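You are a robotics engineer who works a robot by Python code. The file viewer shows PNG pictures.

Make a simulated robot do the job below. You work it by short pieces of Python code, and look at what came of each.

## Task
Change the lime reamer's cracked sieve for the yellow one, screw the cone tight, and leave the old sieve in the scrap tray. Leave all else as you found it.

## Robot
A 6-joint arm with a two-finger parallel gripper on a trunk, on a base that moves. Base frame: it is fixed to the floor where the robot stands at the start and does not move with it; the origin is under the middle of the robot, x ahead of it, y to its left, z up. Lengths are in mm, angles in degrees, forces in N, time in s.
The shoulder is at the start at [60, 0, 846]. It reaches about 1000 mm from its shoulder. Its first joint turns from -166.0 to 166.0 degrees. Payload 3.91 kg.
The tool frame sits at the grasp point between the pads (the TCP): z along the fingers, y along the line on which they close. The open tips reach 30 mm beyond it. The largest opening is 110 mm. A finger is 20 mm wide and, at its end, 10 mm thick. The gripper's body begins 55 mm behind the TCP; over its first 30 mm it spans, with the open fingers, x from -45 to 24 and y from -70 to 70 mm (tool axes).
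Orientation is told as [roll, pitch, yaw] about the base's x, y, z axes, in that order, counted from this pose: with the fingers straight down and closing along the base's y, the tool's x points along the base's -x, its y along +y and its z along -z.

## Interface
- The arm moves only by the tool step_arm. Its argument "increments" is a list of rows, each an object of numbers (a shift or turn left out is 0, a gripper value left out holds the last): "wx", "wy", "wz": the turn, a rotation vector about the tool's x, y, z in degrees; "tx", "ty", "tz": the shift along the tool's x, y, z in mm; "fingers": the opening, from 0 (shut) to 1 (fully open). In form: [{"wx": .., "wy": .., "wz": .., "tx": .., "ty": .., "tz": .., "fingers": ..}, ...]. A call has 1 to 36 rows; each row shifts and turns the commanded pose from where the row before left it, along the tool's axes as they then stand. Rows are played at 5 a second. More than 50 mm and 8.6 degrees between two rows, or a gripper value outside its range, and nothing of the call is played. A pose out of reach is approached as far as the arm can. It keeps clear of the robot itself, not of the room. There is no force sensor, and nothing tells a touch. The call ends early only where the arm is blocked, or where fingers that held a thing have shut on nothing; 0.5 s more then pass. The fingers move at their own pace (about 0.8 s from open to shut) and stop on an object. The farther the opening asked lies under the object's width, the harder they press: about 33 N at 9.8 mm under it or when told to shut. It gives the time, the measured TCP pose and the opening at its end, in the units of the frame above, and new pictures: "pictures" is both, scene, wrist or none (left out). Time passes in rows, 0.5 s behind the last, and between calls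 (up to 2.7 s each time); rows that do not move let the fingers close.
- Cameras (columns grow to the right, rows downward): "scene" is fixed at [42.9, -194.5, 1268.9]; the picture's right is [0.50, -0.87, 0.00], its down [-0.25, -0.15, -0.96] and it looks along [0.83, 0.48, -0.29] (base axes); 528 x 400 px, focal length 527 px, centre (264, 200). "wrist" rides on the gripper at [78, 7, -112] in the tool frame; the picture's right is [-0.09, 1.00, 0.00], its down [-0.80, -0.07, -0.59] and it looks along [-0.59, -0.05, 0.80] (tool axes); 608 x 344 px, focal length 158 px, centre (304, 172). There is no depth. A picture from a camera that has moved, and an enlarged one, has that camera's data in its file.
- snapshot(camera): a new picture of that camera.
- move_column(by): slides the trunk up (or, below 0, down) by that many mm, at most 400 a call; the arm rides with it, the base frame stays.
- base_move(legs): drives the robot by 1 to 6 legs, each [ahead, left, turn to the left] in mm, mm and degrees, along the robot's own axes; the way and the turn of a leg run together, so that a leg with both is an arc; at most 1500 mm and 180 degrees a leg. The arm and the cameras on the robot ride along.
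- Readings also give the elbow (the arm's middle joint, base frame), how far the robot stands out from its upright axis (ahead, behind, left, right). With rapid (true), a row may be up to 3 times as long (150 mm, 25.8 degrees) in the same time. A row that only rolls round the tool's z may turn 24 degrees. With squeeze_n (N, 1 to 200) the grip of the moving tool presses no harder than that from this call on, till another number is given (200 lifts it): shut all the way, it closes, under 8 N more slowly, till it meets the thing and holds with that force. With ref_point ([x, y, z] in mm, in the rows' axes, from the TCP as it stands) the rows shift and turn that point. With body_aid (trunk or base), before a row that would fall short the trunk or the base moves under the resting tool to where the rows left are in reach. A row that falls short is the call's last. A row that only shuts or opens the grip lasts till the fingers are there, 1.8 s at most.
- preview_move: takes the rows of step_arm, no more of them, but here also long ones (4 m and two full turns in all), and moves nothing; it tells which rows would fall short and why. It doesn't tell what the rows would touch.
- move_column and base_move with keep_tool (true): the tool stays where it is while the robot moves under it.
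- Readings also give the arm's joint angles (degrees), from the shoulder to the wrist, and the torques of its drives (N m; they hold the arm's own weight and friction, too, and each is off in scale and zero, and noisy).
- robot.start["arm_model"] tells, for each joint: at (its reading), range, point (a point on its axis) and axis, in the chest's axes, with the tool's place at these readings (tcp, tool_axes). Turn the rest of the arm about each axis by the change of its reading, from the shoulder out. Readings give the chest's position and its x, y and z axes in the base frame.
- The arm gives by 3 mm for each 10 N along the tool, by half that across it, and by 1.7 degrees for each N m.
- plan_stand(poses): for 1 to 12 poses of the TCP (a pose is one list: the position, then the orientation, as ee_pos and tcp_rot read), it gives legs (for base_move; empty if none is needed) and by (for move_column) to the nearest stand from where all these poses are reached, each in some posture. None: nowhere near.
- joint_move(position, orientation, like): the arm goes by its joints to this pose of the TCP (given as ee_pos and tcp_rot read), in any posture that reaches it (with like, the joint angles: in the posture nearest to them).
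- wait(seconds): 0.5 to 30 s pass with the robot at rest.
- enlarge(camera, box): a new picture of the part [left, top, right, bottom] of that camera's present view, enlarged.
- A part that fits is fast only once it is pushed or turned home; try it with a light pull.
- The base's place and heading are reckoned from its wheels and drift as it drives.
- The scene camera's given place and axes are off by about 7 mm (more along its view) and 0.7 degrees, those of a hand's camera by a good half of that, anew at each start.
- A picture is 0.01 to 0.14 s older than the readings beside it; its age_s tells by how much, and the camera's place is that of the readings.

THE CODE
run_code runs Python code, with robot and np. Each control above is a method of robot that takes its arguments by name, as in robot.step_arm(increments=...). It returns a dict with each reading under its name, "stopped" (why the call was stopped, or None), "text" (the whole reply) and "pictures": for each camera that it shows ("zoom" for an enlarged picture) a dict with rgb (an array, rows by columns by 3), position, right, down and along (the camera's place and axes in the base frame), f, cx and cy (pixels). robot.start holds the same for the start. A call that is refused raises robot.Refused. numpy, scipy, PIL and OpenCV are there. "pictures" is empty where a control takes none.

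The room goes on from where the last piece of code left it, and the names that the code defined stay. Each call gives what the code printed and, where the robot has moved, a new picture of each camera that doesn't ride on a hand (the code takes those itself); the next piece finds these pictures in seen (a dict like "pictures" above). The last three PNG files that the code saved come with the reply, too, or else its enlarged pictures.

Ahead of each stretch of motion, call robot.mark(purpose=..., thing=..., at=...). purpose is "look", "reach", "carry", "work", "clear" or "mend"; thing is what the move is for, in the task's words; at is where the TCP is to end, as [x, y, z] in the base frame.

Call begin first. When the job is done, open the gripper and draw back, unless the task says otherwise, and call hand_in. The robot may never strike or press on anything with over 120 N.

Request:
begin()

```text
The code runs in /workdir/runs/start0.
t: 0.0
ee_pos: [450.5, 335.9, 1128.2]
tcp_rot: [0.0, 0.0, -1.7]
gripper_width: 109.9
joint angles: [-47.8, 27.8, 0.0, 40.9, 0.0, 111.2, 49.4]
joint torques: [0.23, -19.96, 1.15, -8.88, -1.04, -0.03, -0.33]
elbow: [166.3, 117.4, 1249.1]
trunk travel left (down, up): [-261.0, 279.0]
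robot x, y, heading: [2.7, -4.2, 0.1]
stands out: [502.0, 280.0, 435.0, 280.0]
chest position: [1.2, 0.2, 847.0]
chest axes: [[1.0, 0.0, -0.0006], [0.0, 1.0, -0.0011], [0.0006, 0.0011, 1.0]]
at 0 s; pictures: scene
```

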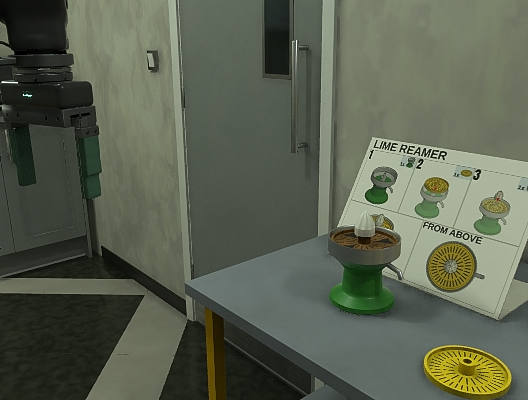

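```python
print(robot.start.keys())
print({k:v for k,v in robot.start.items() if k not in('pictures',)})
from PIL import Image
def save(p,n): Image.fromarray(np.asarray(p['rgb']).astype('uint8')).save(n)
r=robot.enlarge(camera='scene',box=[330,125,528,325]); save(r['pictures']['zoom'],'a.png')
print({k:v for k,v in r['pictures']['zoom'].items() if k!='rgb'})
r=robot.enlarge(camera='scene',box=[310,200,430,320]); save(r['pictures']['zoom'],'b.png')
r=robot.snapshot(camera='wrist'); save(r['pictures']['wrist'],'c.png')
```

```text
dict_keys(['stopped', 'text', 't', 'ee_pos', 'tcp_rot', 'gripper_width', 'joint angles', 'joint torques', 'elbow', 'trunk travel left (down, up)', 'robot x, y, heading', 'stands out', 'chest position', 'chest axes', 'pictures', 'arm_model'])
{'stopped': None, 'text': 't: 0.0\nee_pos: [450.5, 335.9, 1128.2]\ntcp_rot: [0.0, 0.0, -1.7]\ngripper_width: 109.9\njoint angles: [-47.8, 27.8, 0.0, 40.9, 0.0, 111.2, 49.4]\njoint torques: [0.23, -19.96, 1.15, -8.88, -1.04, -0.03, -0.33]\nelbow: [166.3, 117.4, 1249.1]\ntrunk travel left (down, up): [-261.0, 279.0]\nrobot x, y, heading: [2.7, -4.2, 0.1]\nstands out: [502.0, 280.0, 435.0, 280.0]\nchest position: [1.2, 0.2, 847.0]\nchest axes: [[1.0, 0.0, -0.0006], [0.0, 1.0, -0.0011], [0.0006, 0.0011, 1.0]]', 't': 0.0, 'ee_pos': [450.5, 335.9, 1128.2], 'tcp_rot': [0.0, 0.0, -1.7], 'gripper_width': 109.9, 'joint angles': [-47.8, 27.8, 0.0, 40.9, 0.0, 111.2, 49.4], 'joint torques': [0.23, -19.96, 1.15, -8.88, -1.04, -0.03, -0.33], 'elbow': [166.3, 117.4, 1249.1], 'trunk travel left (down, up)': [-261.0, 279.0], 'robot x, y, heading': [2.7, -4.2, 0.1], 'stands out': [502.0, 280.0, 435.0, 280.0], 'chest position': [1.2, 0.2, 847.0], 'chest axes': [[1.0, 0.0, -0.0006], [0.0, 1.0, -0.0011], [0.0006, 0.0011, 1.0]], 'arm_model':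 {'at': [-47.84, 27.85, 0.0, 40.91, 0.0, 111.24, 49.4], 'range': [[-164.0, 164.0], [-84.0, 118.0], [0.0, 0.0], [2.0, 152.0], [-164.0, 164.0], [-115.0, 115.0], [-172.0, 172.0]], 'point': [[59.6, -0.8, -179.8], [59.5, -1.0, 0.2], [99.8, 43.6, 114.3], [164.3, 114.7, 403.9], [248.6, 207.7, 399.2], [449.9, 333.0, 488.2], [449.9, 333.1, 418.2]], 'axis': [[0.0006, 0.0011, -1.0], [-0.7413, 0.6712, 0.0003], [0.0, 0.0, 0.0], [-0.7413, 0.6712, 0.0003], [0.6253, 0.6905, 0.3636], [-0.7413, 0.6712, 0.0003], [0.0007, 0.0012, -1.0]], 'slides': [False, False, False, False, False, False, False], 'tcp': [450.0, 333.3, 283.2], 'tool_axes': [[-0.9996, 0.0273, -0.0007], [0.0273, 0.9996, 0.0012], [0.0007, 0.0012, -1.0]]}}
{'position': array([  42.9, -194.5, 1268.9]), 'right': array([ 0.4981, -0.8671,  0.    ]), 'down': array([-0.254 , -0.1459, -0.9561]), 'along': array([ 0.8291,  0.4763, -0.2929]), 'f': 1054.4, 'cx': 0.0, 'cy': 150.0, 'age_s': 0.098}
at 0 s; pictures: a.png, b.png, c.png
```

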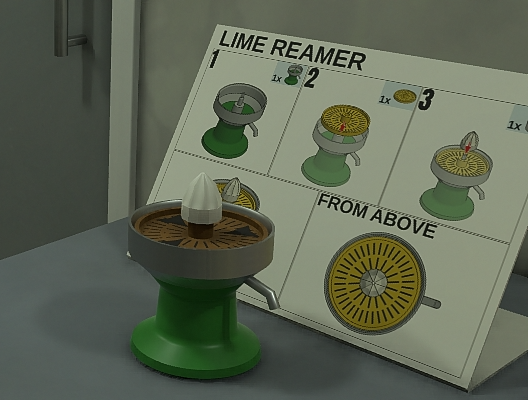

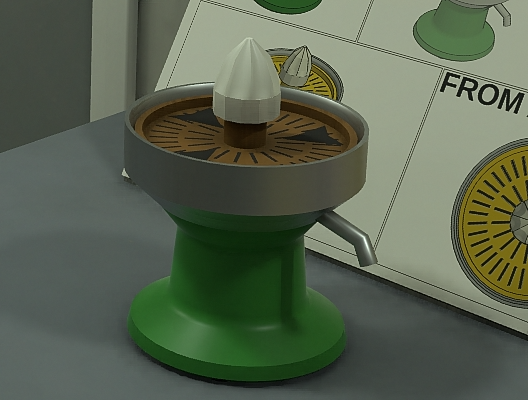

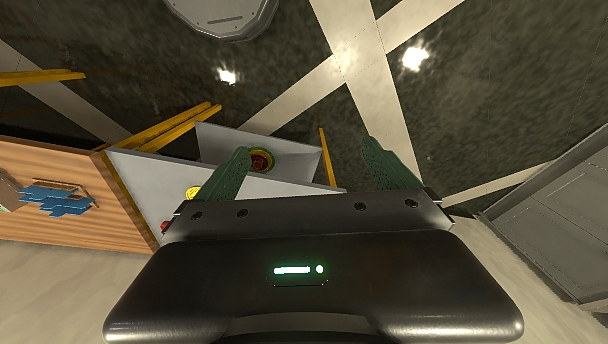

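```python
r=robot.enlarge(camera='scene',box=[355,135,455,225]); save(r['pictures']['zoom'],'a.png')
r=robot.enlarge(camera='scene',box=[440,155,528,245]); save(r['pictures']['zoom'],'b.png')
r=robot.enlarge(camera='scene',box=[415,325,525,400]); save(r['pictures']['zoom'],'c.png')
```

```text
at 0 s; pictures: a.png, b.png, c.png
```

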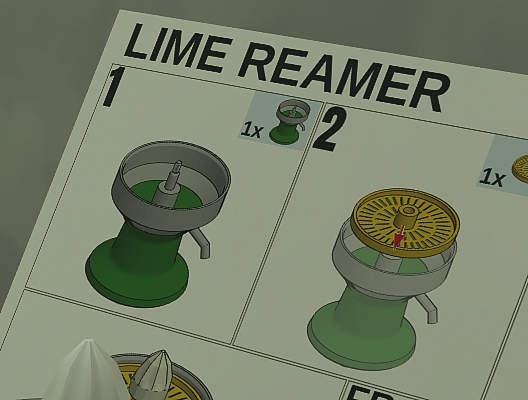

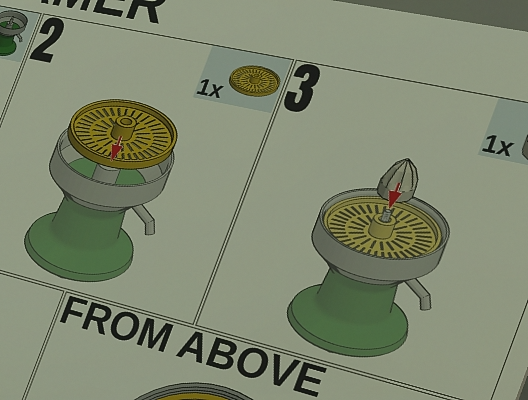

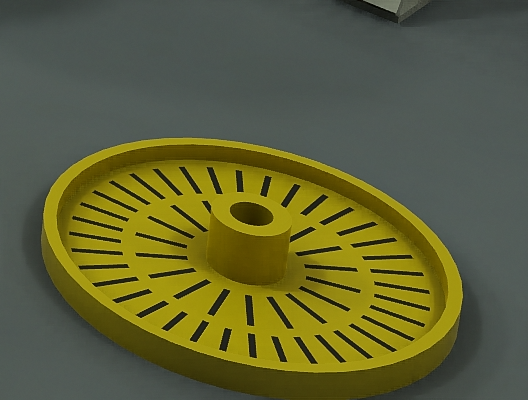

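```python
r=robot.enlarge(camera='wrist',box=[0,110,200,260]); save(r['pictures']['zoom'],'a.png')
r=robot.enlarge(camera='wrist',box=[140,110,340,240]); save(r['pictures']['zoom'],'b.png')
r=robot.enlarge(camera='scene',box=[325,205,405,265]); save(r['pictures']['zoom'],'c.png')
```

```text
at 0 s; pictures: a.png, b.png, c.png
```

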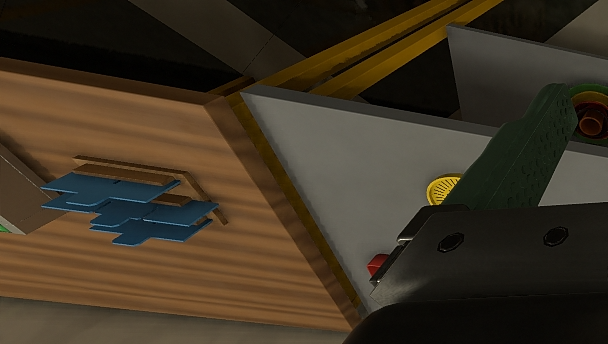

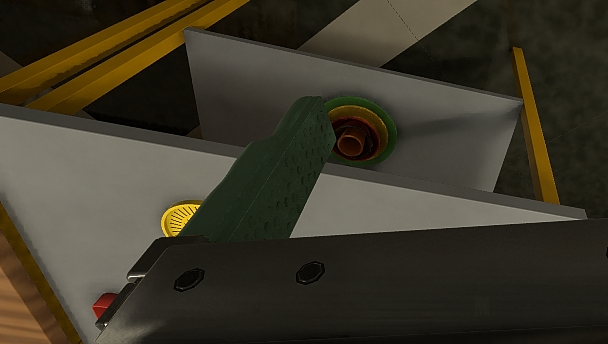

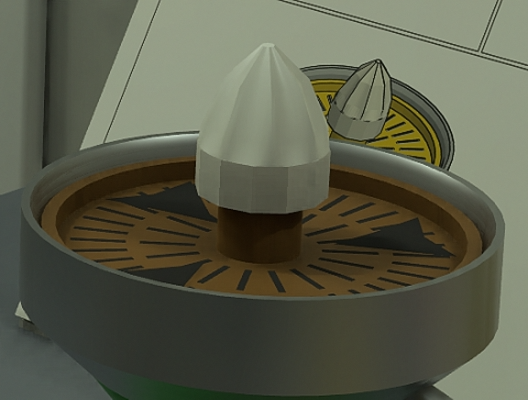

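```python
from scipy.spatial.transform import Rotation as R
import cv2
def ray(p,u,v):
    d=np.array(p['along'])+np.array(p['right'])*(u-p['cx'])/p['f']+np.array(p['down'])*(v-p['cy'])/p['f']
    return np.array(p['position'],float), d/np.linalg.norm(d)
def atz(p,u,v,z):
    o,d=ray(p,u,v); return o+d*(z-o[2])/d[2]
def tri(*rs):
    A=np.zeros((3,3));b=np.zeros(3)
    for o,d in rs:
        M=np.eye(3)-np.outer(d,d);A+=M;b+=M@o
    x=np.linalg.solve(A,b)
    return x,[float(np.linalg.norm(np.cross(x-o,d))) for o,d in rs]
def proj(p,X):
    X=np.asarray(X,float)-np.array(p['position'])
    z=X@np.array(p['along'])
    return np.stack([p['cx']+p['f']*(X@np.array(p['right']))/z,p['cy']+p['f']*(X@np.array(p['down']))/z],-1)
def zoom(cam,box,n=None):
    p=robot.enlarge(camera=cam,box=box)['pictures']['zoom']
    if n: save(p,n)
    return p
np.set_printoptions(precision=2,suppress=True)
S0=robot.snapshot(camera='scene')['pictures']['scene']
W0=robot.snapshot(camera='wrist')['pictures']['wrist']
print({k:v for k,v in W0.items() if k!='rgb'})
za=zoom('scene',[170,260,258,326],'a.png')
zb=zoom('wrist',[290,160,391,217],'b.png')
zc=zoom('wrist',[130,175,231,232],'c.png')
for z in (za,zb,zc): print(z['f'],z['cx'],z['cy'],z['rgb'].shape)
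```

```text
{'position': array([ 373. ,  344.5, 1240.1]), 'right': array([ 0.12,  0.99, -0.  ]), 'down': array([ 0.8 , -0.09,  0.59]), 'along': array([ 0.59, -0.07, -0.8 ]), 'f': 157.6, 'cx': 304.0, 'cy': 172.0, 'age_s': 0.08}
3163.1 564.0 -358.0 (400, 528, 3)
948.8 84.3 72.7 (344, 608, 3)
948.8 1047.4 -17.6 (344, 608, 3)
at 0 s; pictures: a.png, b.png, c.png
```

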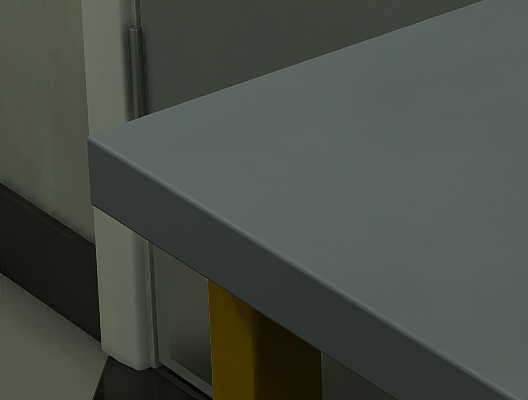

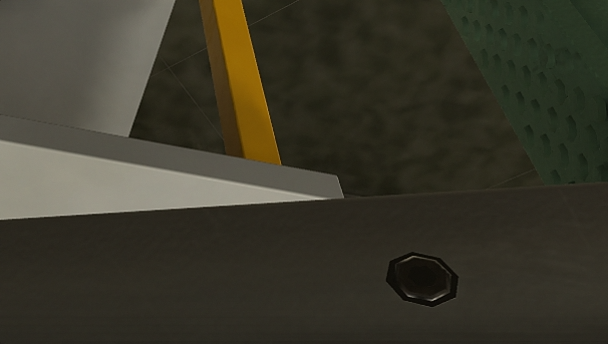

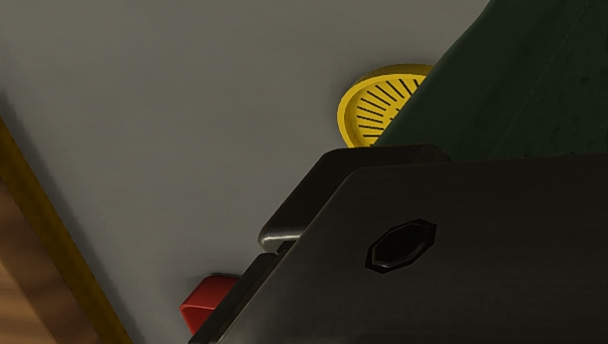

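```python
print(tri(ray(za,88,139),ray(zb,346,201)))
print(tri(ray(za,91,204),ray(zb,337,175)))
print(tri(ray(S0,467,371),ray(zc,410,117)))
for z in (860,880,900):
    print(z,'corner',atz(za,88,139,z),'edge',atz(za,480,392,z),'sieve',atz(S0,467,375,z),'reamer',atz(S0,362,298,z),'red',atz(zc,215,275,z),'rightcorner',atz(W0,106,150,z), atz(W0,160,247,z))
```

```text
(array([853.77, 469.94, 764.14]), [1.633935004264678, 1.633935004264595])
(array([852.3 , 468.91, 739.2 ]), [1.7016965737458276, 1.7016965737456082])
(array([ 761.56, -119.69,  800.92]), [5.502610284236003, 5.5026102842359155])
860 corner [701.97 344.26 860.  ] edge [637.56 171.22 860.  ] sieve [ 670.44 -131.52  860.  ] reamer [802.68  55.72 860.  ] red [ 823.46 -249.76  860.  ] rightcorner [ 516.04 -215.83  860.  ] [1004.22 -400.86  860.  ]
880 corner [669.73 317.91 880.  ] edge [608.47 153.33 880.  ] sieve [ 639.74 -134.6   880.  ] reamer [765.52  43.48 880.  ] red [ 799.76 -218.49  880.  ] rightcorner [ 508.51 -186.35  880.  ] [ 971.01 -361.64  880.  ]
900 corner [637.49 291.56 900.  ] edge [579.39 135.45 900.  ] sieve [ 609.05 -137.68  900.  ] reamer [728.36  31.24 900.  ] red [ 776.06 -187.22  900.  ] rightcorner [ 500.98 -156.87  900.  ] [ 937.79 -322.42  900.  ]
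at 0 s; pictures: none, as the robot has not moved
```

```python
z=765
print('corner',atz(za,88,139,z),'edge',atz(za,480,392,z),atz(S0,372,399,z),'\nsieve',atz(S0,467,375,z+5),'reamer',atz(S0,362,298,z),'red',atz(zc,215,275,z),atz(zc,180,305,z+30),'\nrightcorner',atz(W0,106,150,z), atz(W0,160,247,z))
print('card',atz(S0,499,320,z),atz(S0,528,300,z),atz(S0,329,254,z),'far edge',atz(S0,325,235,z))
print('sieve w',atz(S0,424,364,z+10),atz(S0,511,381,z+10))
print('bowl',atz(S0,328,238,z+130),atz(S0,401,238,z+130))
zoom('scene',[400,210,528,330],'a.png')
zoom('wrist',[0,0,304,172],'b.png')
zoom('wrist',[304,0,608,172],'c.png')
```

```text
corner [855.09 469.44 765.  ] edge [775.71 256.19 765.  ] [686.66  -6.75 765.  ] 
sieve [ 808.56 -117.66  770.  ] reamer [979.2  113.86 765.  ] red [ 936.05 -398.29  765.  ] [ 932.58 -402.44  795.  ] 
rightcorner [ 551.79 -355.88  765.  ] [1161.99 -587.15  765.  ]
card [1023.32 -138.65  765.  ] [1137.66 -179.18  765.  ] [1157.5   262.49  765.  ] far edge [1272.87  323.41  765.  ]
sieve w [796.95 -54.14 775.  ] [ 818.37 -178.63  775.  ]
bowl [943.26 178.06 895.  ] [1014.54   53.99  895.  ]
at 0 s; pictures: a.png, b.png, c.png
```

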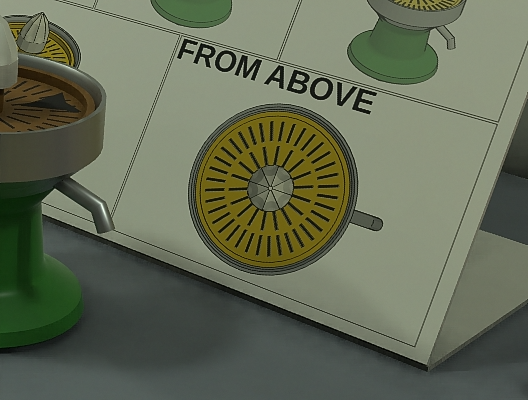

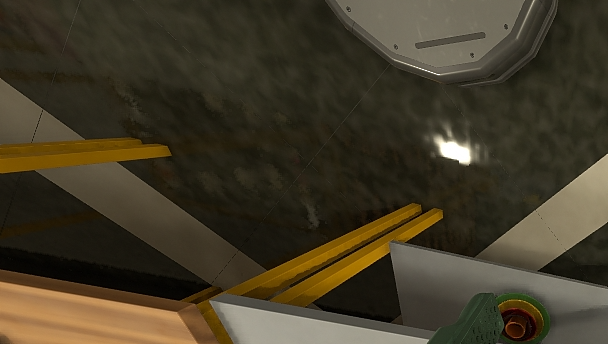

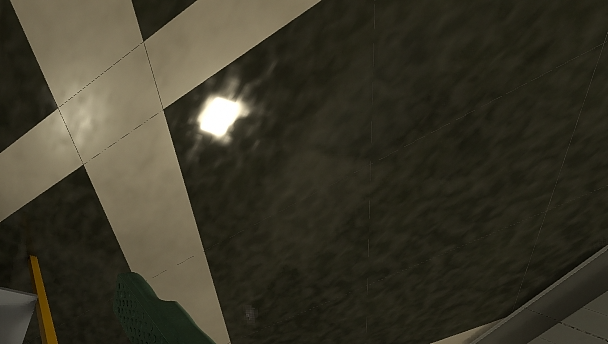

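```python
Zs0=zoom('scene',[422,333,514,400],'a.png')
Zr0=zoom('scene',[320,205,408,271],'b.png')
Zb0=zoom('scene',[320,255,408,321],'c.png')
for z in (Zs0,Zr0,Zb0): print(z['f'],z['cx'],z['cy'],z['rgb'].shape)
def up(p,n,k=2):
    im=Image.fromarray(np.asarray(p['rgb']).astype('uint8')); im.resize((im.width*k,im.height*k),Image.BICUBIC).save(n)
up(Zs0,'a.png');up(Zr0,'b.png');up(Zb0,'c.png')
```

```text
3025.5 -906.8 -747.8 (400, 528, 3)
3163.1 -336.0 -28.0 (400, 528, 3)
3163.1 -336.0 -328.0 (400, 528, 3)
at 0 s; pictures: a.png, b.png, c.png
```

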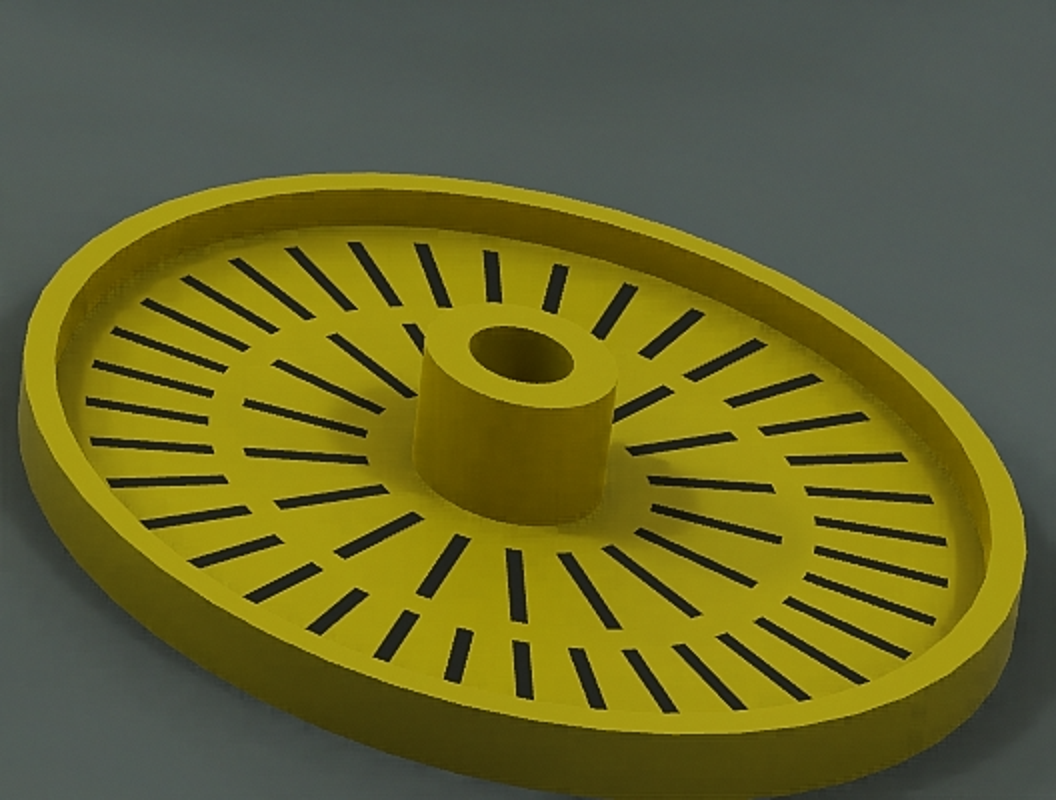

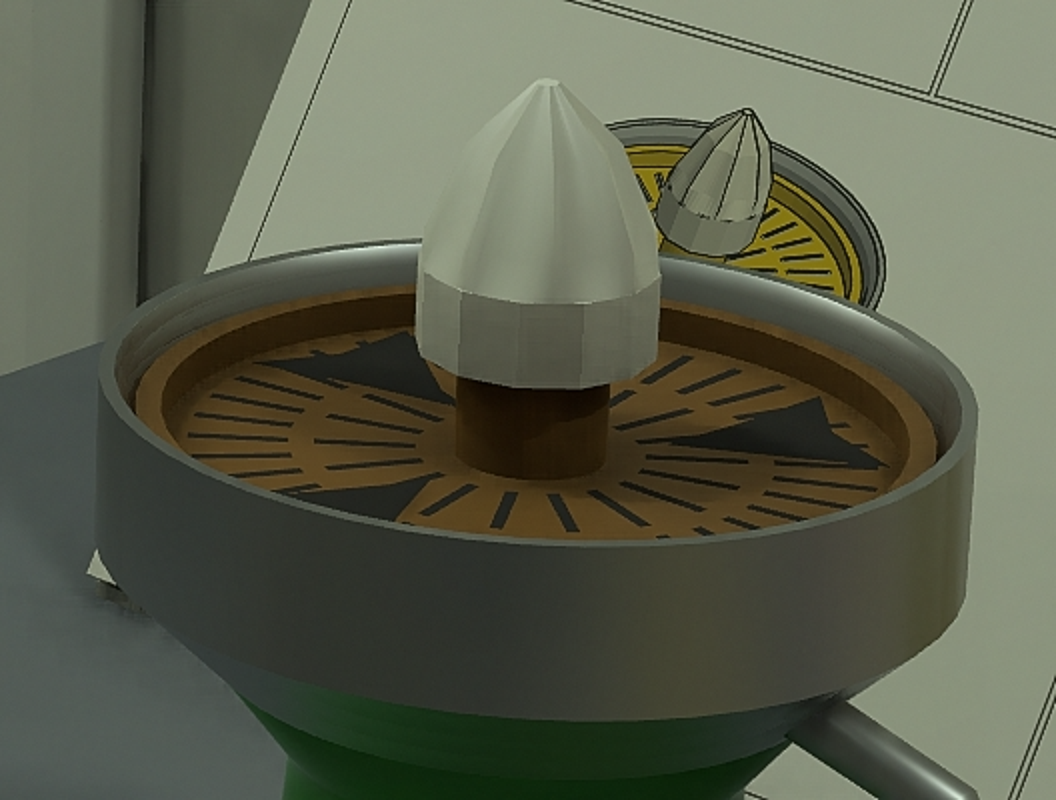

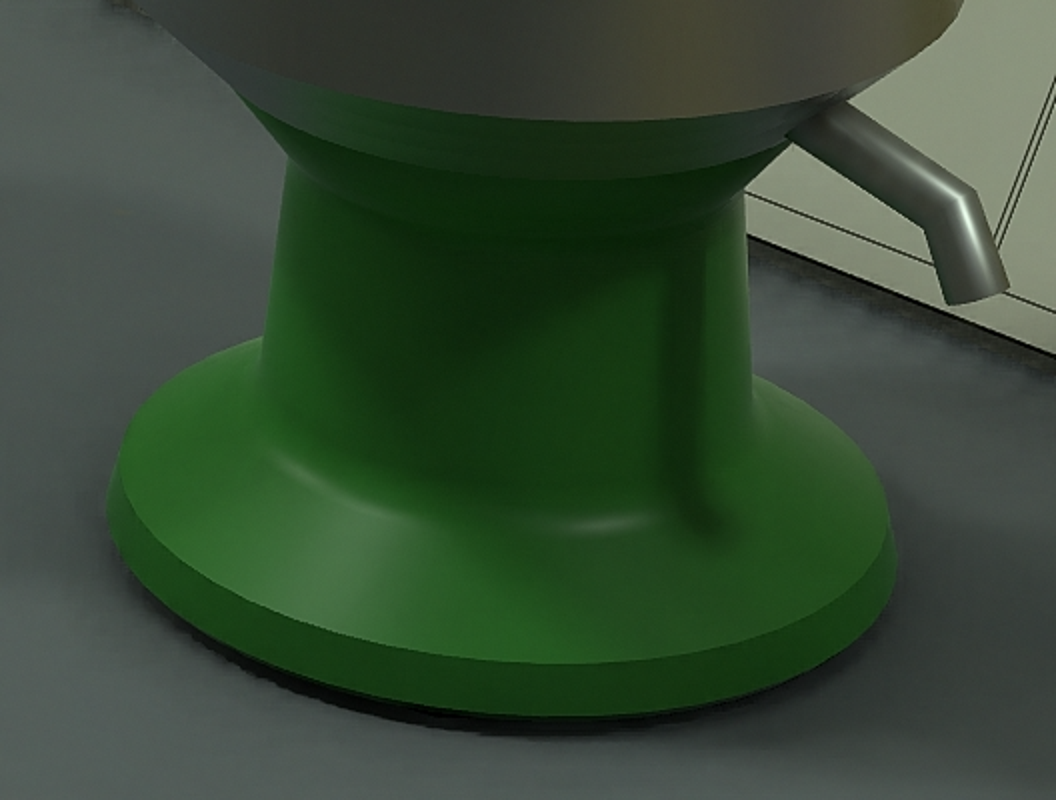

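```python
from scipy.optimize import least_squares
def circ(p,pts,z,k=2):
    P=np.array([atz(p,u/k,v/k,z)[:2] for u,v in pts])
    f=lambda x:np.linalg.norm(P-x[:2],axis=1)-x[2]
    s=least_squares(f,[*P.mean(0),20]);return s.x,np.abs(s.fun).max()
def circz(p,pts,c,z0,k=2):
    # circle on a known vertical axis: height and radius
    def f(x):
        P=np.array([atz(p,u/k,v/k,x[0])[:2] for u,v in pts]);return np.linalg.norm(P-c,axis=1)-x[1]
    s=least_squares(f,[z0,20]);return s.x,np.abs(s.fun).max()
foot=[(107,510),(150,592),(250,660),(400,705),(560,717),(700,701),(820,657),(897,560)]
c,e=circ(Zb0,foot,769);print('foot',c,e);C=c[:2]
rim=[(99,375),(140,303),(205,272),(310,247),(410,239),(700,258),(870,312),(950,362),(979,415),(940,477),(800,533),(620,547),(400,529),(250,490),(140,437)]
print('rim',circz(Zr0,rim,C,895),circ(Zr0,rim,895))
print('cone top ring',circz(Zr0,[(424,273),(461,292),(531,303),(607,301),(654,284),(660,262)],C,920))
print('cone bot ring',circz(Zr0,[(420,355),(458,376),(528,388),(604,386),(651,367),(658,345)],C,905))
print('hub bot',circz(Zr0,[(457,450),(480,470),(530,479),(580,473),(607,456)],C,885))
print('old rim',circz(Zr0,[(134,395),(175,337),(300,296),(410,285),(670,299),(800,333),(900,383),(938,440)],C,885))
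print('tip',tri(ray(Zr0,547/2,81/2),(np.array([*C,0]),np.array([0,0,1.]))))
srim=[(22,370),(60,268),(170,200),(360,172),(600,205),(800,283),(950,390),(1026,535),(980,645),(850,715),(700,735),(500,708),(300,640),(130,540),(50,450)]
c,e=circ(Zs0,srim,777);print('sieve rim',c,e);CS=c[:2]
print('bottom',circz(Zs0,[(20,450),(60,545),(200,665),(400,760),(520,793),(880,772),(980,705)],CS,765))
print('floor',circz(Zs0,[(100,300),(200,245),(350,226),(550,245),(750,320),(900,420)],CS,768))
print('hubtop',circz(Zs0,[(424,340),(450,382),(500,403),(550,408),(600,396),(618,370),(590,332),(500,301),(450,308)],CS,785))
print('hole',circz(Zs0,[(469,346),(500,325),(550,336),(574,363),(535,383),(490,371)],CS,785))
print('hub bot',circz(Zs0,[(413,460),(440,497),(490,520),(540,526),(590,513)],CS,768))
```

```text
foot [969.43 112.77  64.94] 1.2883216403907625
rim (array([901.86,  69.85]), np.float64(1.2236392046228701)) (array([986.63, 118.84,  71.14]), np.float64(0.955944477353242))
cone top ring (array([922.17,  19.22]), np.float64(1.0155091361361528))
cone bot ring (array([908.03,  19.49]), np.float64(0.6622808876169053))
hub bot (array([862.97,  63.3 ]), np.float64(7.62940131444379))
old rim (array([895.68,  64.4 ]), np.float64(1.1480250767394509))
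tip (array([969.27, 113.27, 953.04]), [0.5223411428199486, 0.5223411428200933])
sieve rim [ 816.81 -115.05   63.74] 0.678219552167981
bottom (array([765.63,  63.46]), np.float64(0.6522876371808053))
floor (array([770.95,  59.18]), np.float64(0.5342340594008661))
hubtop (array([788.85,  12.53]), np.float64(0.971929497036486))
hole (array([789.02,   6.78]), np.float64(0.28232678205469597))
hub bot (array([770.38,  12.12]), np.float64(0.2661865399142549))
at 0 s; pictures: none, as the robot has not moved
```

```python
robot.mark(purpose="reach",thing="cone of the lime reamer",at=[914,138,1128])
r=robot.base_move(legs=[[336,139,-28]])
print(r['text'])
W1=robot.snapshot(camera='wrist')['pictures']['wrist'];up(W1,'a.png')
```

```text
t: 2.6
ee_pos: [914.3, 138.3, 1127.0]
tcp_rot: [-0.1, 0.1, -29.2]
gripper_width: 109.9
joint angles: [-47.8, 27.9, 0.0, 40.8, 0.0, 111.4, 49.4]
joint torques: [-0.22, -19.78, 1.17, -9.59, -1.08, -0.01, -0.28]
elbow: [557.6, 78.0, 1248.1]
trunk travel left (down, up): [-261.0, 279.0]
robot x, y, heading: [357.6, 52.5, -27.6]
stands out: [503.0, 280.0, 435.0, 280.0]
chest position: [359.1, 51.7, 846.1]
chest axes: [[0.8858, -0.464, -0.0008], [0.464, 0.8858, -0.0012], [0.0012, 0.0007, 1.0]]
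at 3 s; pictures: scene, a.png
```

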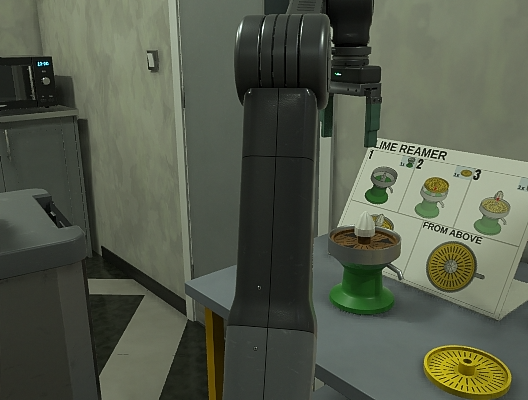

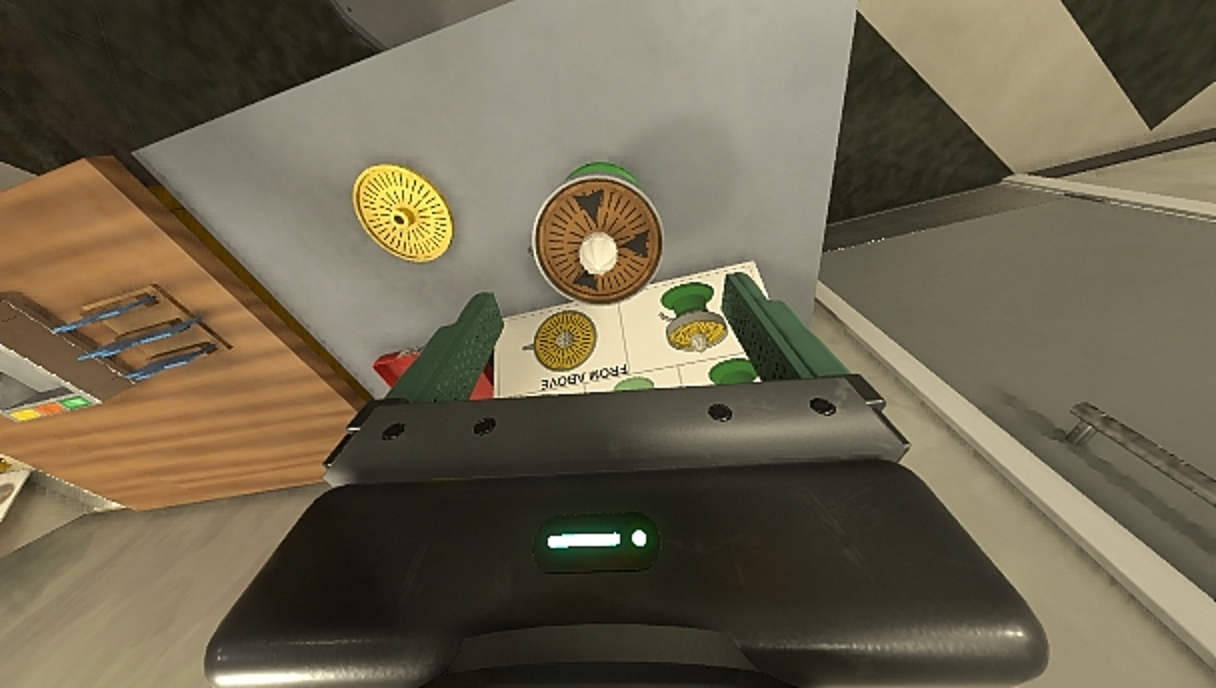

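```python
st1=r
Z1r=zoom('wrist',[232,78,366,154]);up(Z1r,'a.png')
Z1s=zoom('wrist',[150,78,251,135]);up(Z1s,'b.png')
Z1t=zoom('wrist',[165,143,275,205]);up(Z1t,'c.png')
for z in (Z1r,Z1s,Z1t): print({k:v for k,v in z.items() if k!='rgb'})
print(repr(Z1r['right'].tolist()))
```

```text
{'position': array([ 850.7,  182.9, 1239.5]), 'right': array([ 0.56,  0.83, -0.  ]), 'down': array([ 0.67, -0.45,  0.59]), 'along': array([ 0.49, -0.33, -0.81]), 'f': 713.4, 'cx': 326.6, 'cy': 425.5, 'age_s': 0.084}
{'position': array([ 850.7,  182.9, 1239.5]), 'right': array([ 0.56,  0.83, -0.  ]), 'down': array([ 0.67, -0.45,  0.59]), 'along': array([ 0.49, -0.33, -0.81]), 'f': 948.8, 'cx': 927.0, 'cy': 566.3, 'age_s': 0.084}
{'position': array([ 850.7,  182.9, 1239.5]), 'right': array([ 0.56,  0.83, -0.  ]), 'down': array([ 0.67, -0.45,  0.59]), 'along': array([ 0.49, -0.33, -0.81]), 'f': 871.2, 'cx': 768.3, 'cy': 160.9, 'age_s': 0.084}
[0.5621, 0.8271, -0.0011]
at 3 s; pictures: a.png, b.png, c.png
```

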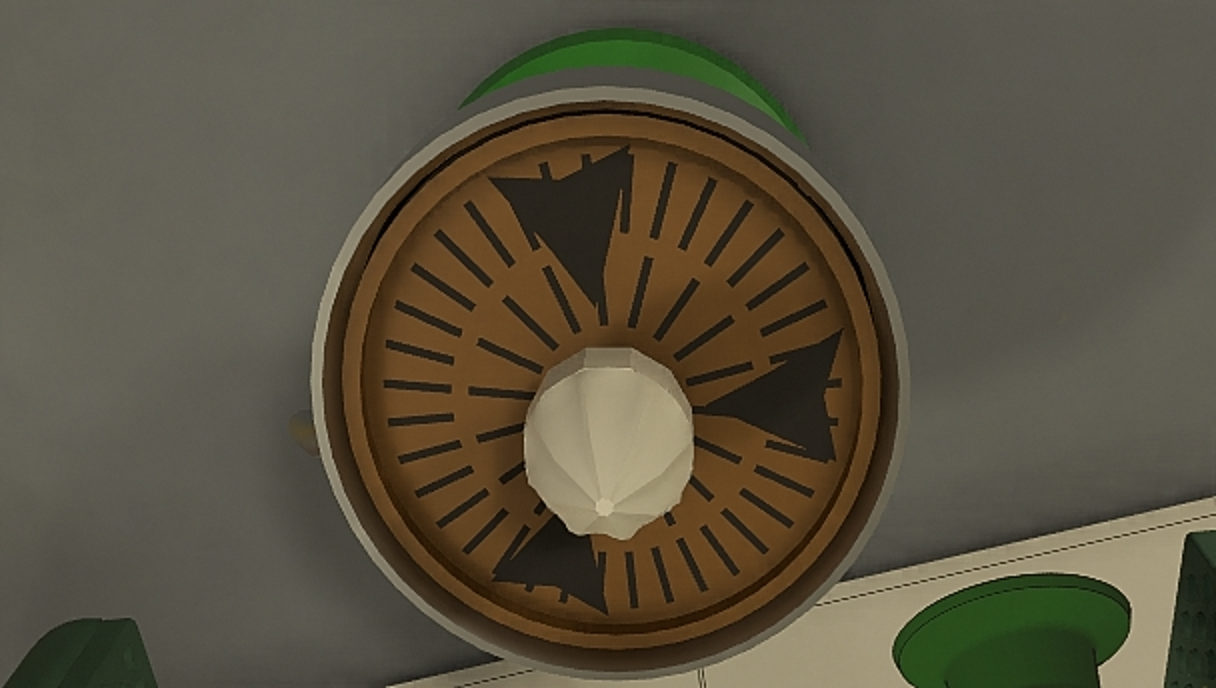

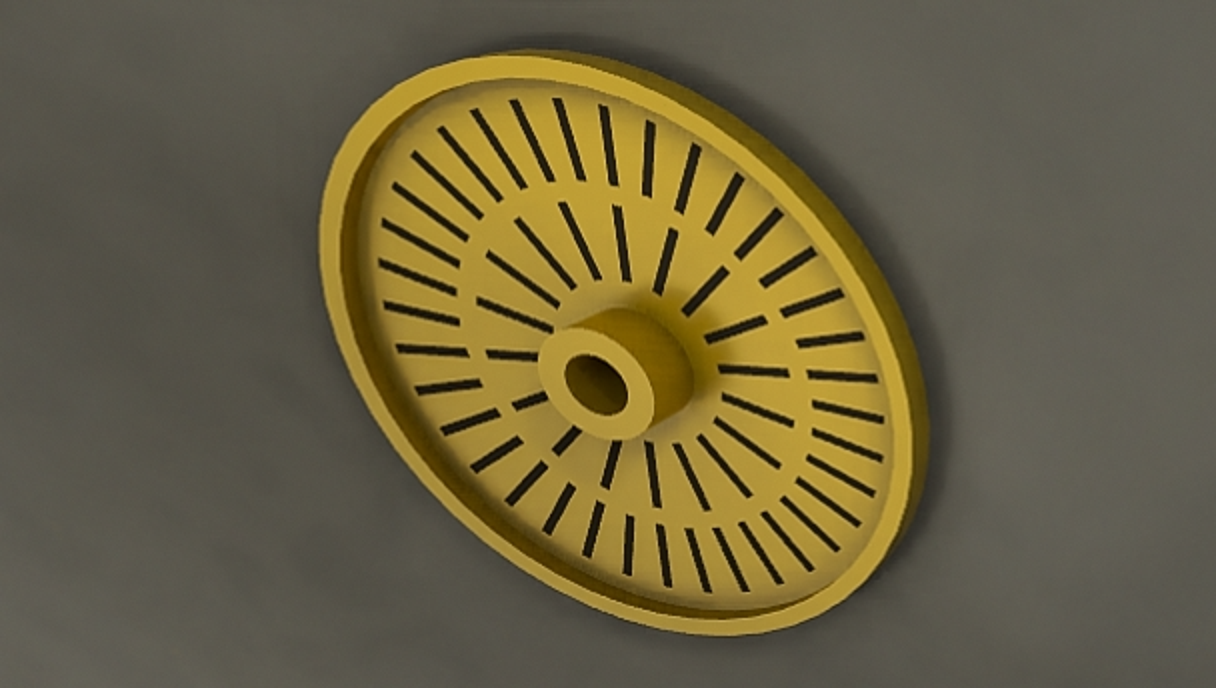

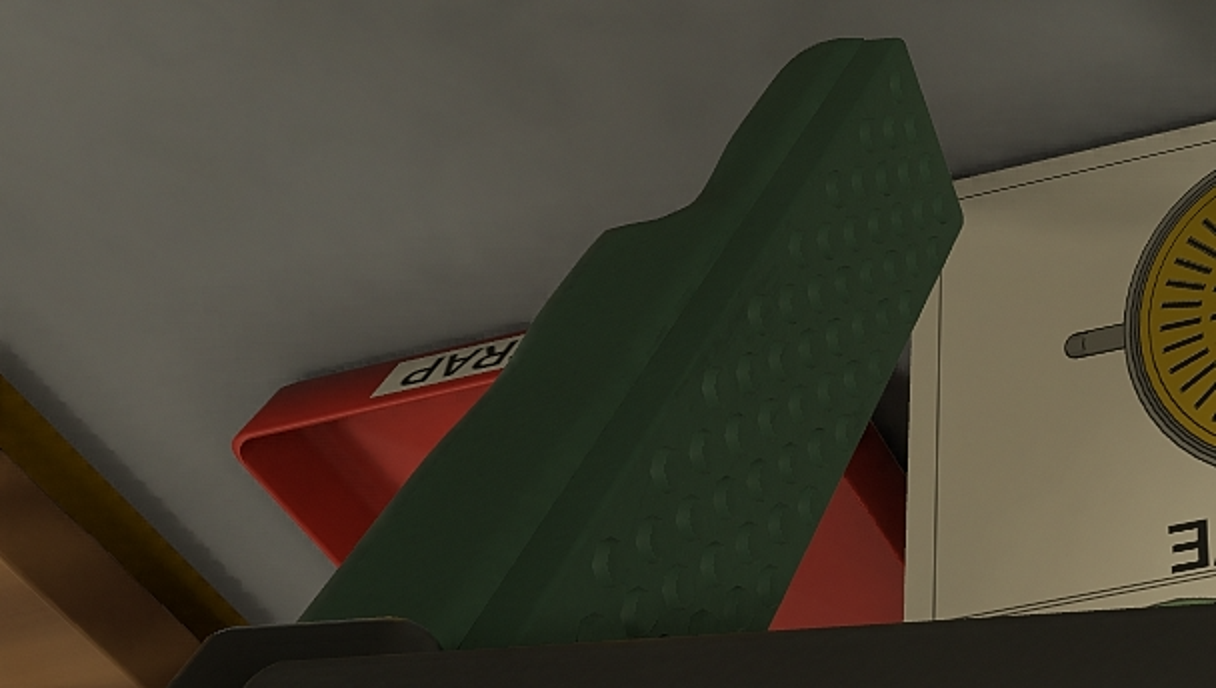

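```python
R0=np.diag([-1.,1,-1])
def Rt(rot): return R.from_euler('xyz',rot,degrees=True).as_matrix()@R0
def pose(st): return np.array(st['ee_pos'],float),Rt(st['tcp_rot'])
def Rc(p): return np.array([p['right'],p['down'],p['along']]).T
P,Rm=pose(st1)
camT=Rm.T@(Z1r['position']-P); camR=Rm.T@Rc(Z1r); print(camT,camR.round(4).tolist())
print('tip',tri(ray(Zr0,547/2,81/2),ray(Z1r,604.5/2,507.5/2)))
print('hub',tri(ray(Zs0,521.5/2,354/2),ray(Z1s,596.5/2,384/2)))
rim1=[(311,380),(335,270),(400,175),(500,106),(610,86),(720,107),(820,172),(885,270),(909,385),(885,505),(820,595),(720,660),(610,680),(500,657),(400,590),(335,495)]
for z in (895,902,909): print(z,circ(Z1r,rim1,z),circ(Zr0,rim,z))
srim1=[(319,245),(345,140),(420,72),(520,54),(620,76),(750,160),(850,275),(912,430),(895,530),(830,605),(730,636),(600,602),(480,520),(380,415),(335,325)]
for z in (770,777,784): print(z,circ(Z1s,srim1,z),circ(Zs0,srim,z))
F1a=zoom('wrist',[195,130,296,187]);up(F1a,'a.png')
F1b=zoom('wrist',[330,125,431,182]);up(F1b,'b.png')
F1c=zoom('wrist',[150,120,470,301]);up(F1c,'c.png')
for F,s in((F1a,-1),(F1b,1)):
    print([ (2*proj(F,P+Rm@np.array([x,s*55,30]))).round(1) for x in (10,-10)])
```

```text
[  77.47    7.71 -112.38] [[-0.0872, -0.8011, -0.5921], [0.9962, -0.0705, -0.0512], [-0.0008, -0.5944, 0.8043]]
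tip (array([942.79, 106.76, 961.12]), [1.7996656138677682, 1.799665613867694])
hub (array([ 790.48, -115.47,  803.52]), [2.5538770242095326, 2.5538770242093585])
895 (array([945.87, 105.33,  72.69]), np.float64(0.8222094185244231)) (array([986.63, 118.84,  71.14]), np.float64(0.955944477353242))
902 (array([943.94, 106.91,  71.21]), np.float64(0.8055026961863803)) (array([968.97, 112.98,  69.81]), np.float64(0.938047682884573))
909 (array([942.  , 108.48,  69.73]), np.float64(0.7887959739986599)) (array([951.3 , 107.11,  68.48]), np.float64(0.9201508887111913))
770 (array([ 786.56, -126.32,   64.61]), np.float64(2.7441100210633067)) (array([ 827.83, -113.92,   64.64]), np.float64(0.6878709774580472))
777 (array([ 787.52, -121.71,   63.65]), np.float64(2.7031967707529247)) (array([ 816.81, -115.05,   63.74]), np.float64(0.678219552167981))
784 (array([ 788.48, -117.1 ,   62.68]), np.float64(2.6622835227842856)) (array([ 805.8 , -116.18,   62.83]), np.float64(0.668568124631939))
[array([630. , 191.9]), array([697.2, 393.2])]
[array([347. , 143.6]), array([319.5, 359.7])]
at 3 s; pictures: a.png, b.png, c.png
```

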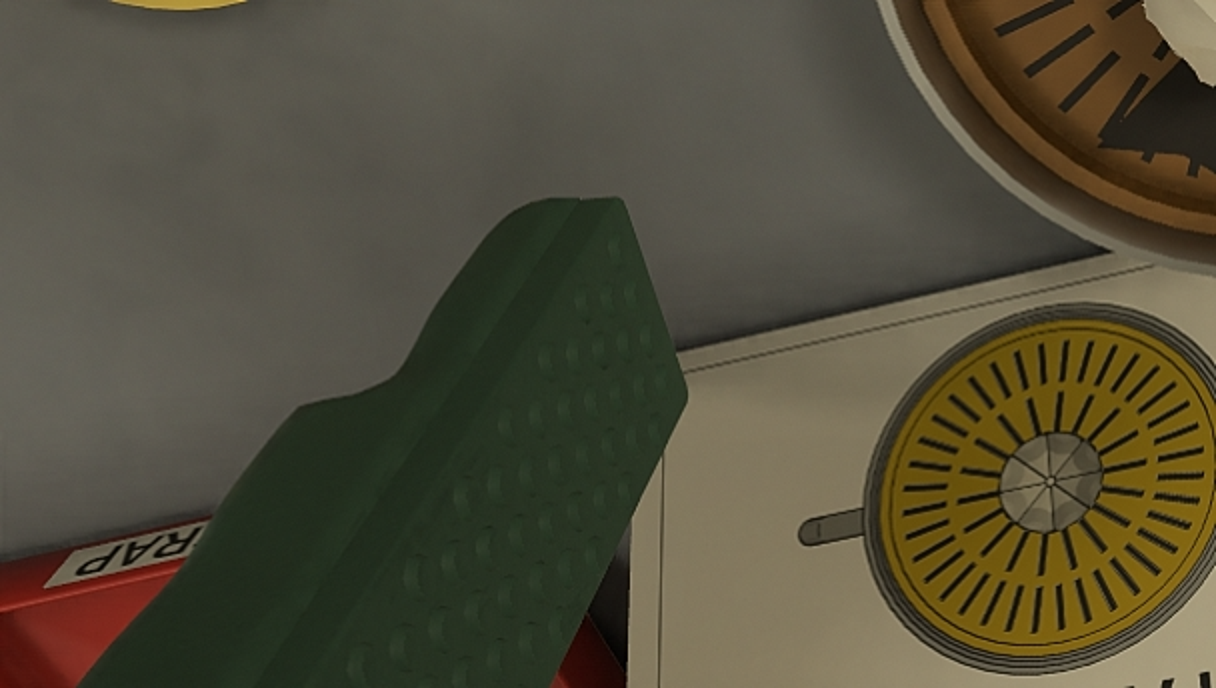

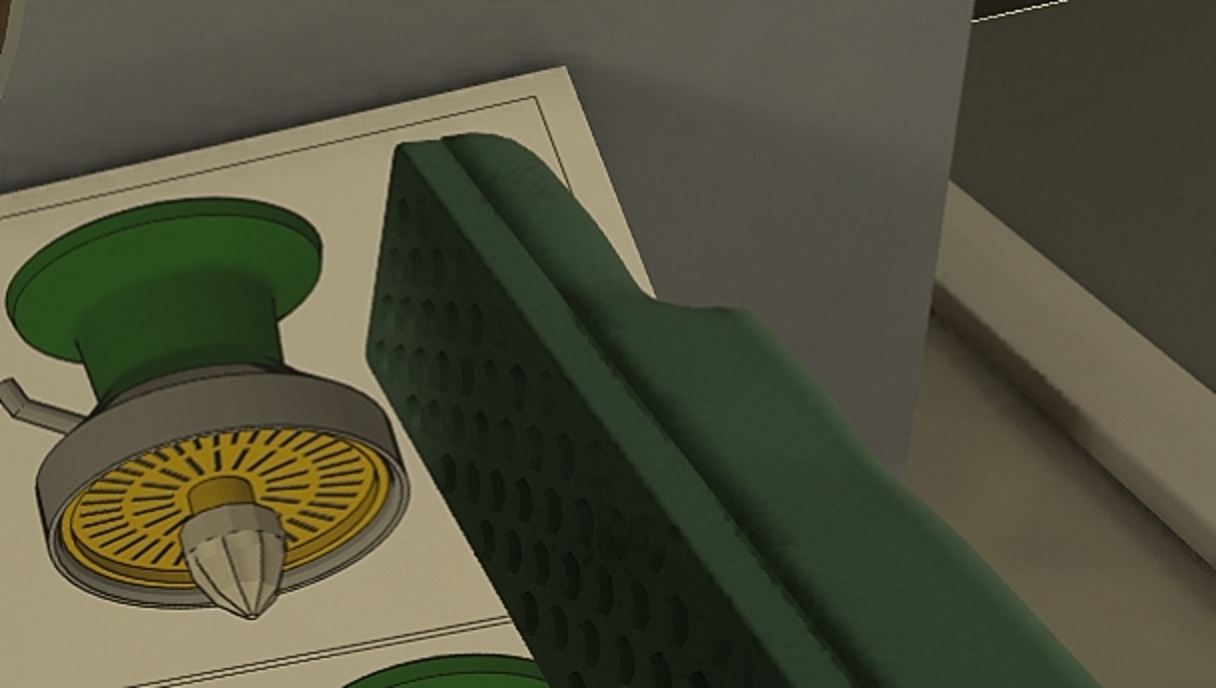

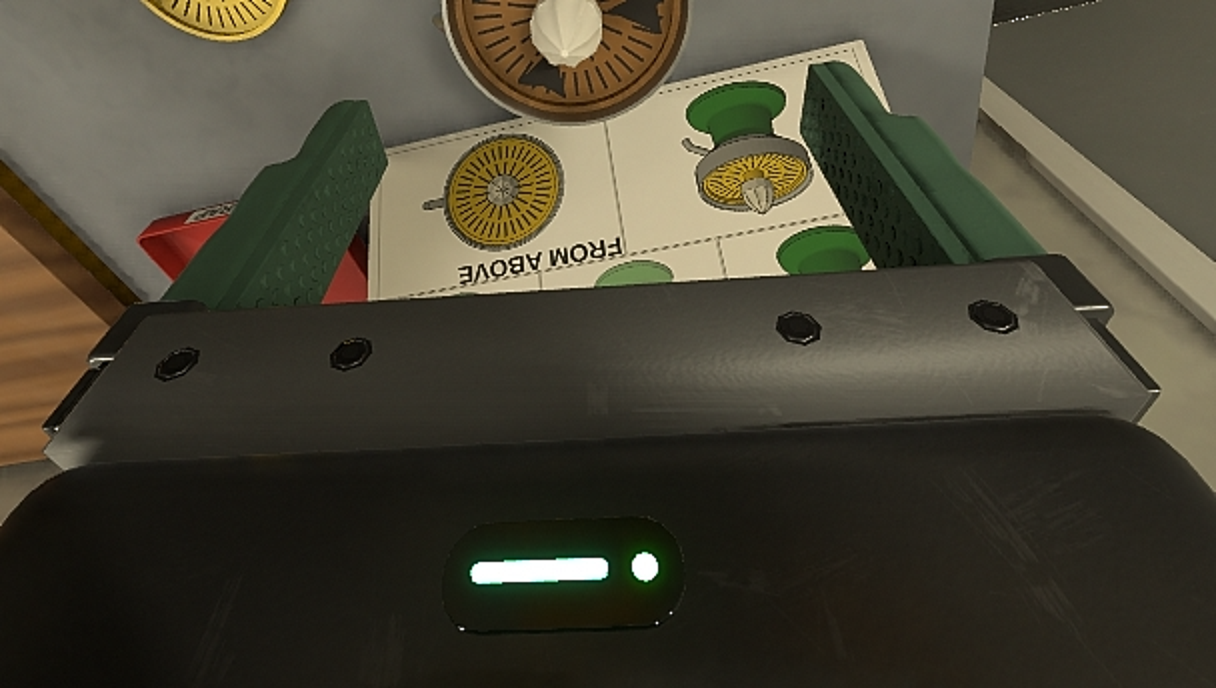

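```python
from scipy import ndimage as ndi
from PIL import ImageDraw
def slits(p,c,z,rmax=58,rmin=15,s=8,dbg=None,thr=0.72):
    # rectify onto plane z, find dark slits; return their pixel centres
    n=int(70*s); g=(np.arange(2*n)-n)/s
    X,Y=np.meshgrid(g,g); Pw=np.stack([X+c[0],Y+c[1],np.full_like(X,z)],-1)
    uv=proj(p,Pw).astype('float32')-0.5
    im=cv2.remap(np.asarray(p['rgb']).astype('uint8'),uv[...,0],uv[...,1],cv2.INTER_LINEAR)
    ch=ndi.gaussian_filter(im[...,0].astype(float),1.0)
    bg=cv2.morphologyEx(ch.astype('float32'),cv2.MORPH_CLOSE,cv2.getStructuringElement(cv2.MORPH_ELLIPSE,(4*s+1,4*s+1)))
    m=(ch<thr*bg)&(np.hypot(X,Y)<rmax+3)
    L,k=ndi.label(m);out=[]
    for i,sl in enumerate(ndi.find_objects(L)):
        mm=L[sl]==i+1; q=np.stack([X[sl][mm],Y[sl][mm]],1)
        if len(q)<8*s*s: continue
        ce=q.mean(0); w,v=np.linalg.eigh(np.cov(q.T)); ln,wd=np.sqrt(12*w[1]),np.sqrt(12*w[0])
        if 12.5<ln<17.5 and wd<3 and abs(v[:,1]@ce/np.linalg.norm(ce))>0.97: out.append([*ce,ln,wd])
    out=np.array(out)
    if dbg:
        I=Image.fromarray(im);d=ImageDraw.Draw(I)
        for o in out: d.ellipse([o[0]*s+n-3,o[1]*s+n-3,o[0]*s+n+3,o[1]*s+n+3],fill='red')
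        I.save(dbg)
    px=proj(p,np.c_[out[:,:2]+np.array(c[:2]),np.full(len(out),z)])
    return px,out
px,o=slits(Z1r,(943,108),895,dbg='a.png');print(np.c_[np.hypot(o[:,0],o[:,1]),np.degrees(np.arctan2(o[:,1],o[:,0])),o[:,2:]])
px,o=slits(Z1s,(788,-117),778,dbg='b.png');print(np.c_[np.hypot(o[:,0],o[:,1]),np.degrees(np.arctan2(o[:,1],o[:,0])),o[:,2:]])
a,b=atz(Z1r,584/2,365/2,930),atz(Z1r,631/2,366/2,930);print(a,b,np.degrees(np.arctan2(*(b-a)[[1,0]])))
for uv in [(424,273),(461,292),(531,303),(607,301),(654,284)]:
    q=atz(Zr0,uv[0]/2,uv[1]/2,922.17)[:2]-C;print(np.degrees(np.arctan2(q[1],q[0])),np.linalg.norm(q))
```

```text
[[  47.24  -89.43   16.13    2.14]
 [  47.25  -99.41   16.27    2.13]
 [  47.25  -79.41   16.29    2.14]
 [  47.42 -109.37   16.32    2.13]
 [  47.4  -119.35   16.2     2.14]
 [  47.39 -129.3    16.23    2.15]
 [  47.48 -139.25   16.27    2.16]
 [  47.51 -149.18   16.31    2.16]
 [  27.16 -129.46   16.17    2.18]
 [  47.04  -29.25   16.15    2.14]
 [  47.57 -159.11   16.3     2.13]
 [  47.03  -19.2    16.29    2.12]
 [  26.98 -149.29   16.55    2.15]
 [  47.61 -169.05   16.34    2.13]
 [  46.98   -9.13   16.16    2.11]
 [  27.05 -169.05   16.35    2.12]
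 [  47.58 -178.98   16.41    2.13]
 [  47.      0.9    16.21    2.11]
 [  27.    171.17   16.34    2.14]
 [  46.96   10.97   16.27    2.1 ]
 [  28.14   31.2    12.99    2.13]
 [  47.03   21.01   16.29    2.12]
 [  26.93  131.49   16.4     2.11]
 [  26.79  111.52   16.38    2.11]
 [  26.61   71.46   16.33    2.12]
 [  26.72   91.52   16.35    2.13]
 [  47.     31.05   16.41    2.15]
 [  47.39  131.24   16.35    2.16]
 [  47.37  121.27   16.33    2.15]
 [  47.33  111.28   16.38    2.12]
 [  47.29  101.28   16.47    2.12]
 [  47.21   81.25   16.35    2.15]
 [  47.24   91.26   16.35    2.11]]
[[  47.56  -86.77   16.27    2.22]
 [  47.46  -96.61   16.3     2.23]
 [  47.72  -76.96   16.35    2.22]
 [  47.29 -106.48   16.24    2.27]
 [  47.79  -67.16   16.19    2.22]
 [  47.13 -116.38   16.23    2.28]
 [  47.89  -57.39   16.04    2.17]
 [  46.89 -126.3    16.28    2.3 ]
 [  47.91  -47.62   16.21    2.19]
 [  46.75 -136.27   16.18    2.31]
 [  47.88  -37.85   16.38    2.21]
 [  28.87  -66.79   13.6     2.21]
 [  46.57 -146.28   16.22    2.31]
 [  47.91  -28.09   16.27    2.24]
 [  27.57  -47.62   16.39    2.21]
 [  46.32 -156.32   16.31    2.29]
 [  26.24 -145.15   16.37    2.33]
 [  47.82  -18.33   16.22    2.25]
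 [  27.52  -28.42   16.25    2.22]
 [  46.2  -166.41   16.26    2.27]
 [  25.85 -165.39   16.28    2.27]
 [  47.74   -8.55   16.41    2.27]
 [  27.36   -9.19   16.4     2.26]
 [  46.08 -176.53   16.24    2.26]
 [  47.49    1.25   16.25    2.26]
 [  25.54  174.09   16.27    2.22]
 [  27.07   10.18   16.24    2.26]
 [  45.83  173.31   16.23    2.25]
 [  47.39   11.08   16.3     2.26]
 [  25.3   153.27   16.37    2.21]
 [  26.74   29.79   16.19    2.28]
 [  45.71  163.11   16.32    2.23]
 [  25.23  132.32   16.43    2.2 ]
 [  47.23   20.94   16.28    2.26]
 [  26.35   49.72   16.31    2.27]
 [  25.29  111.35   16.32    2.18]
 [  45.61  152.87   16.29    2.2 ]
 [  25.9    69.97   16.24    2.25]
 [  25.54   90.51   16.32    2.2 ]
 [  47.     30.86   16.25    2.26]
 [  45.58  142.62   16.3     2.19]
 [  46.79   40.82   16.32    2.29]
 [  45.56  132.35   16.39    2.19]
 [  46.6    50.82   16.39    2.28]
 [  45.59  122.06   16.38    2.2 ]
 [  46.42   60.88   16.35    2.29]
 [  45.67  111.79   16.41    2.21]
 [  46.21   70.98   16.37    2.27]
 [  45.74  101.54   16.43    2.22]
 [  46.04   81.12   16.42    2.26]
 [  45.88   91.31   16.39    2.23]]
[923.15 115.22 930.  ] [929.02 123.47 930.  ] 54.60894384401152
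131.99281621521843 20.22910873795493
160.20216740286838 20.155576308448094
-166.10616168558366 18.79674368331257
-127.93500371589954 18.53255252004039
-90.46263531826995 18.526356764563687
at 3 s; pictures: a.png, b.png
```

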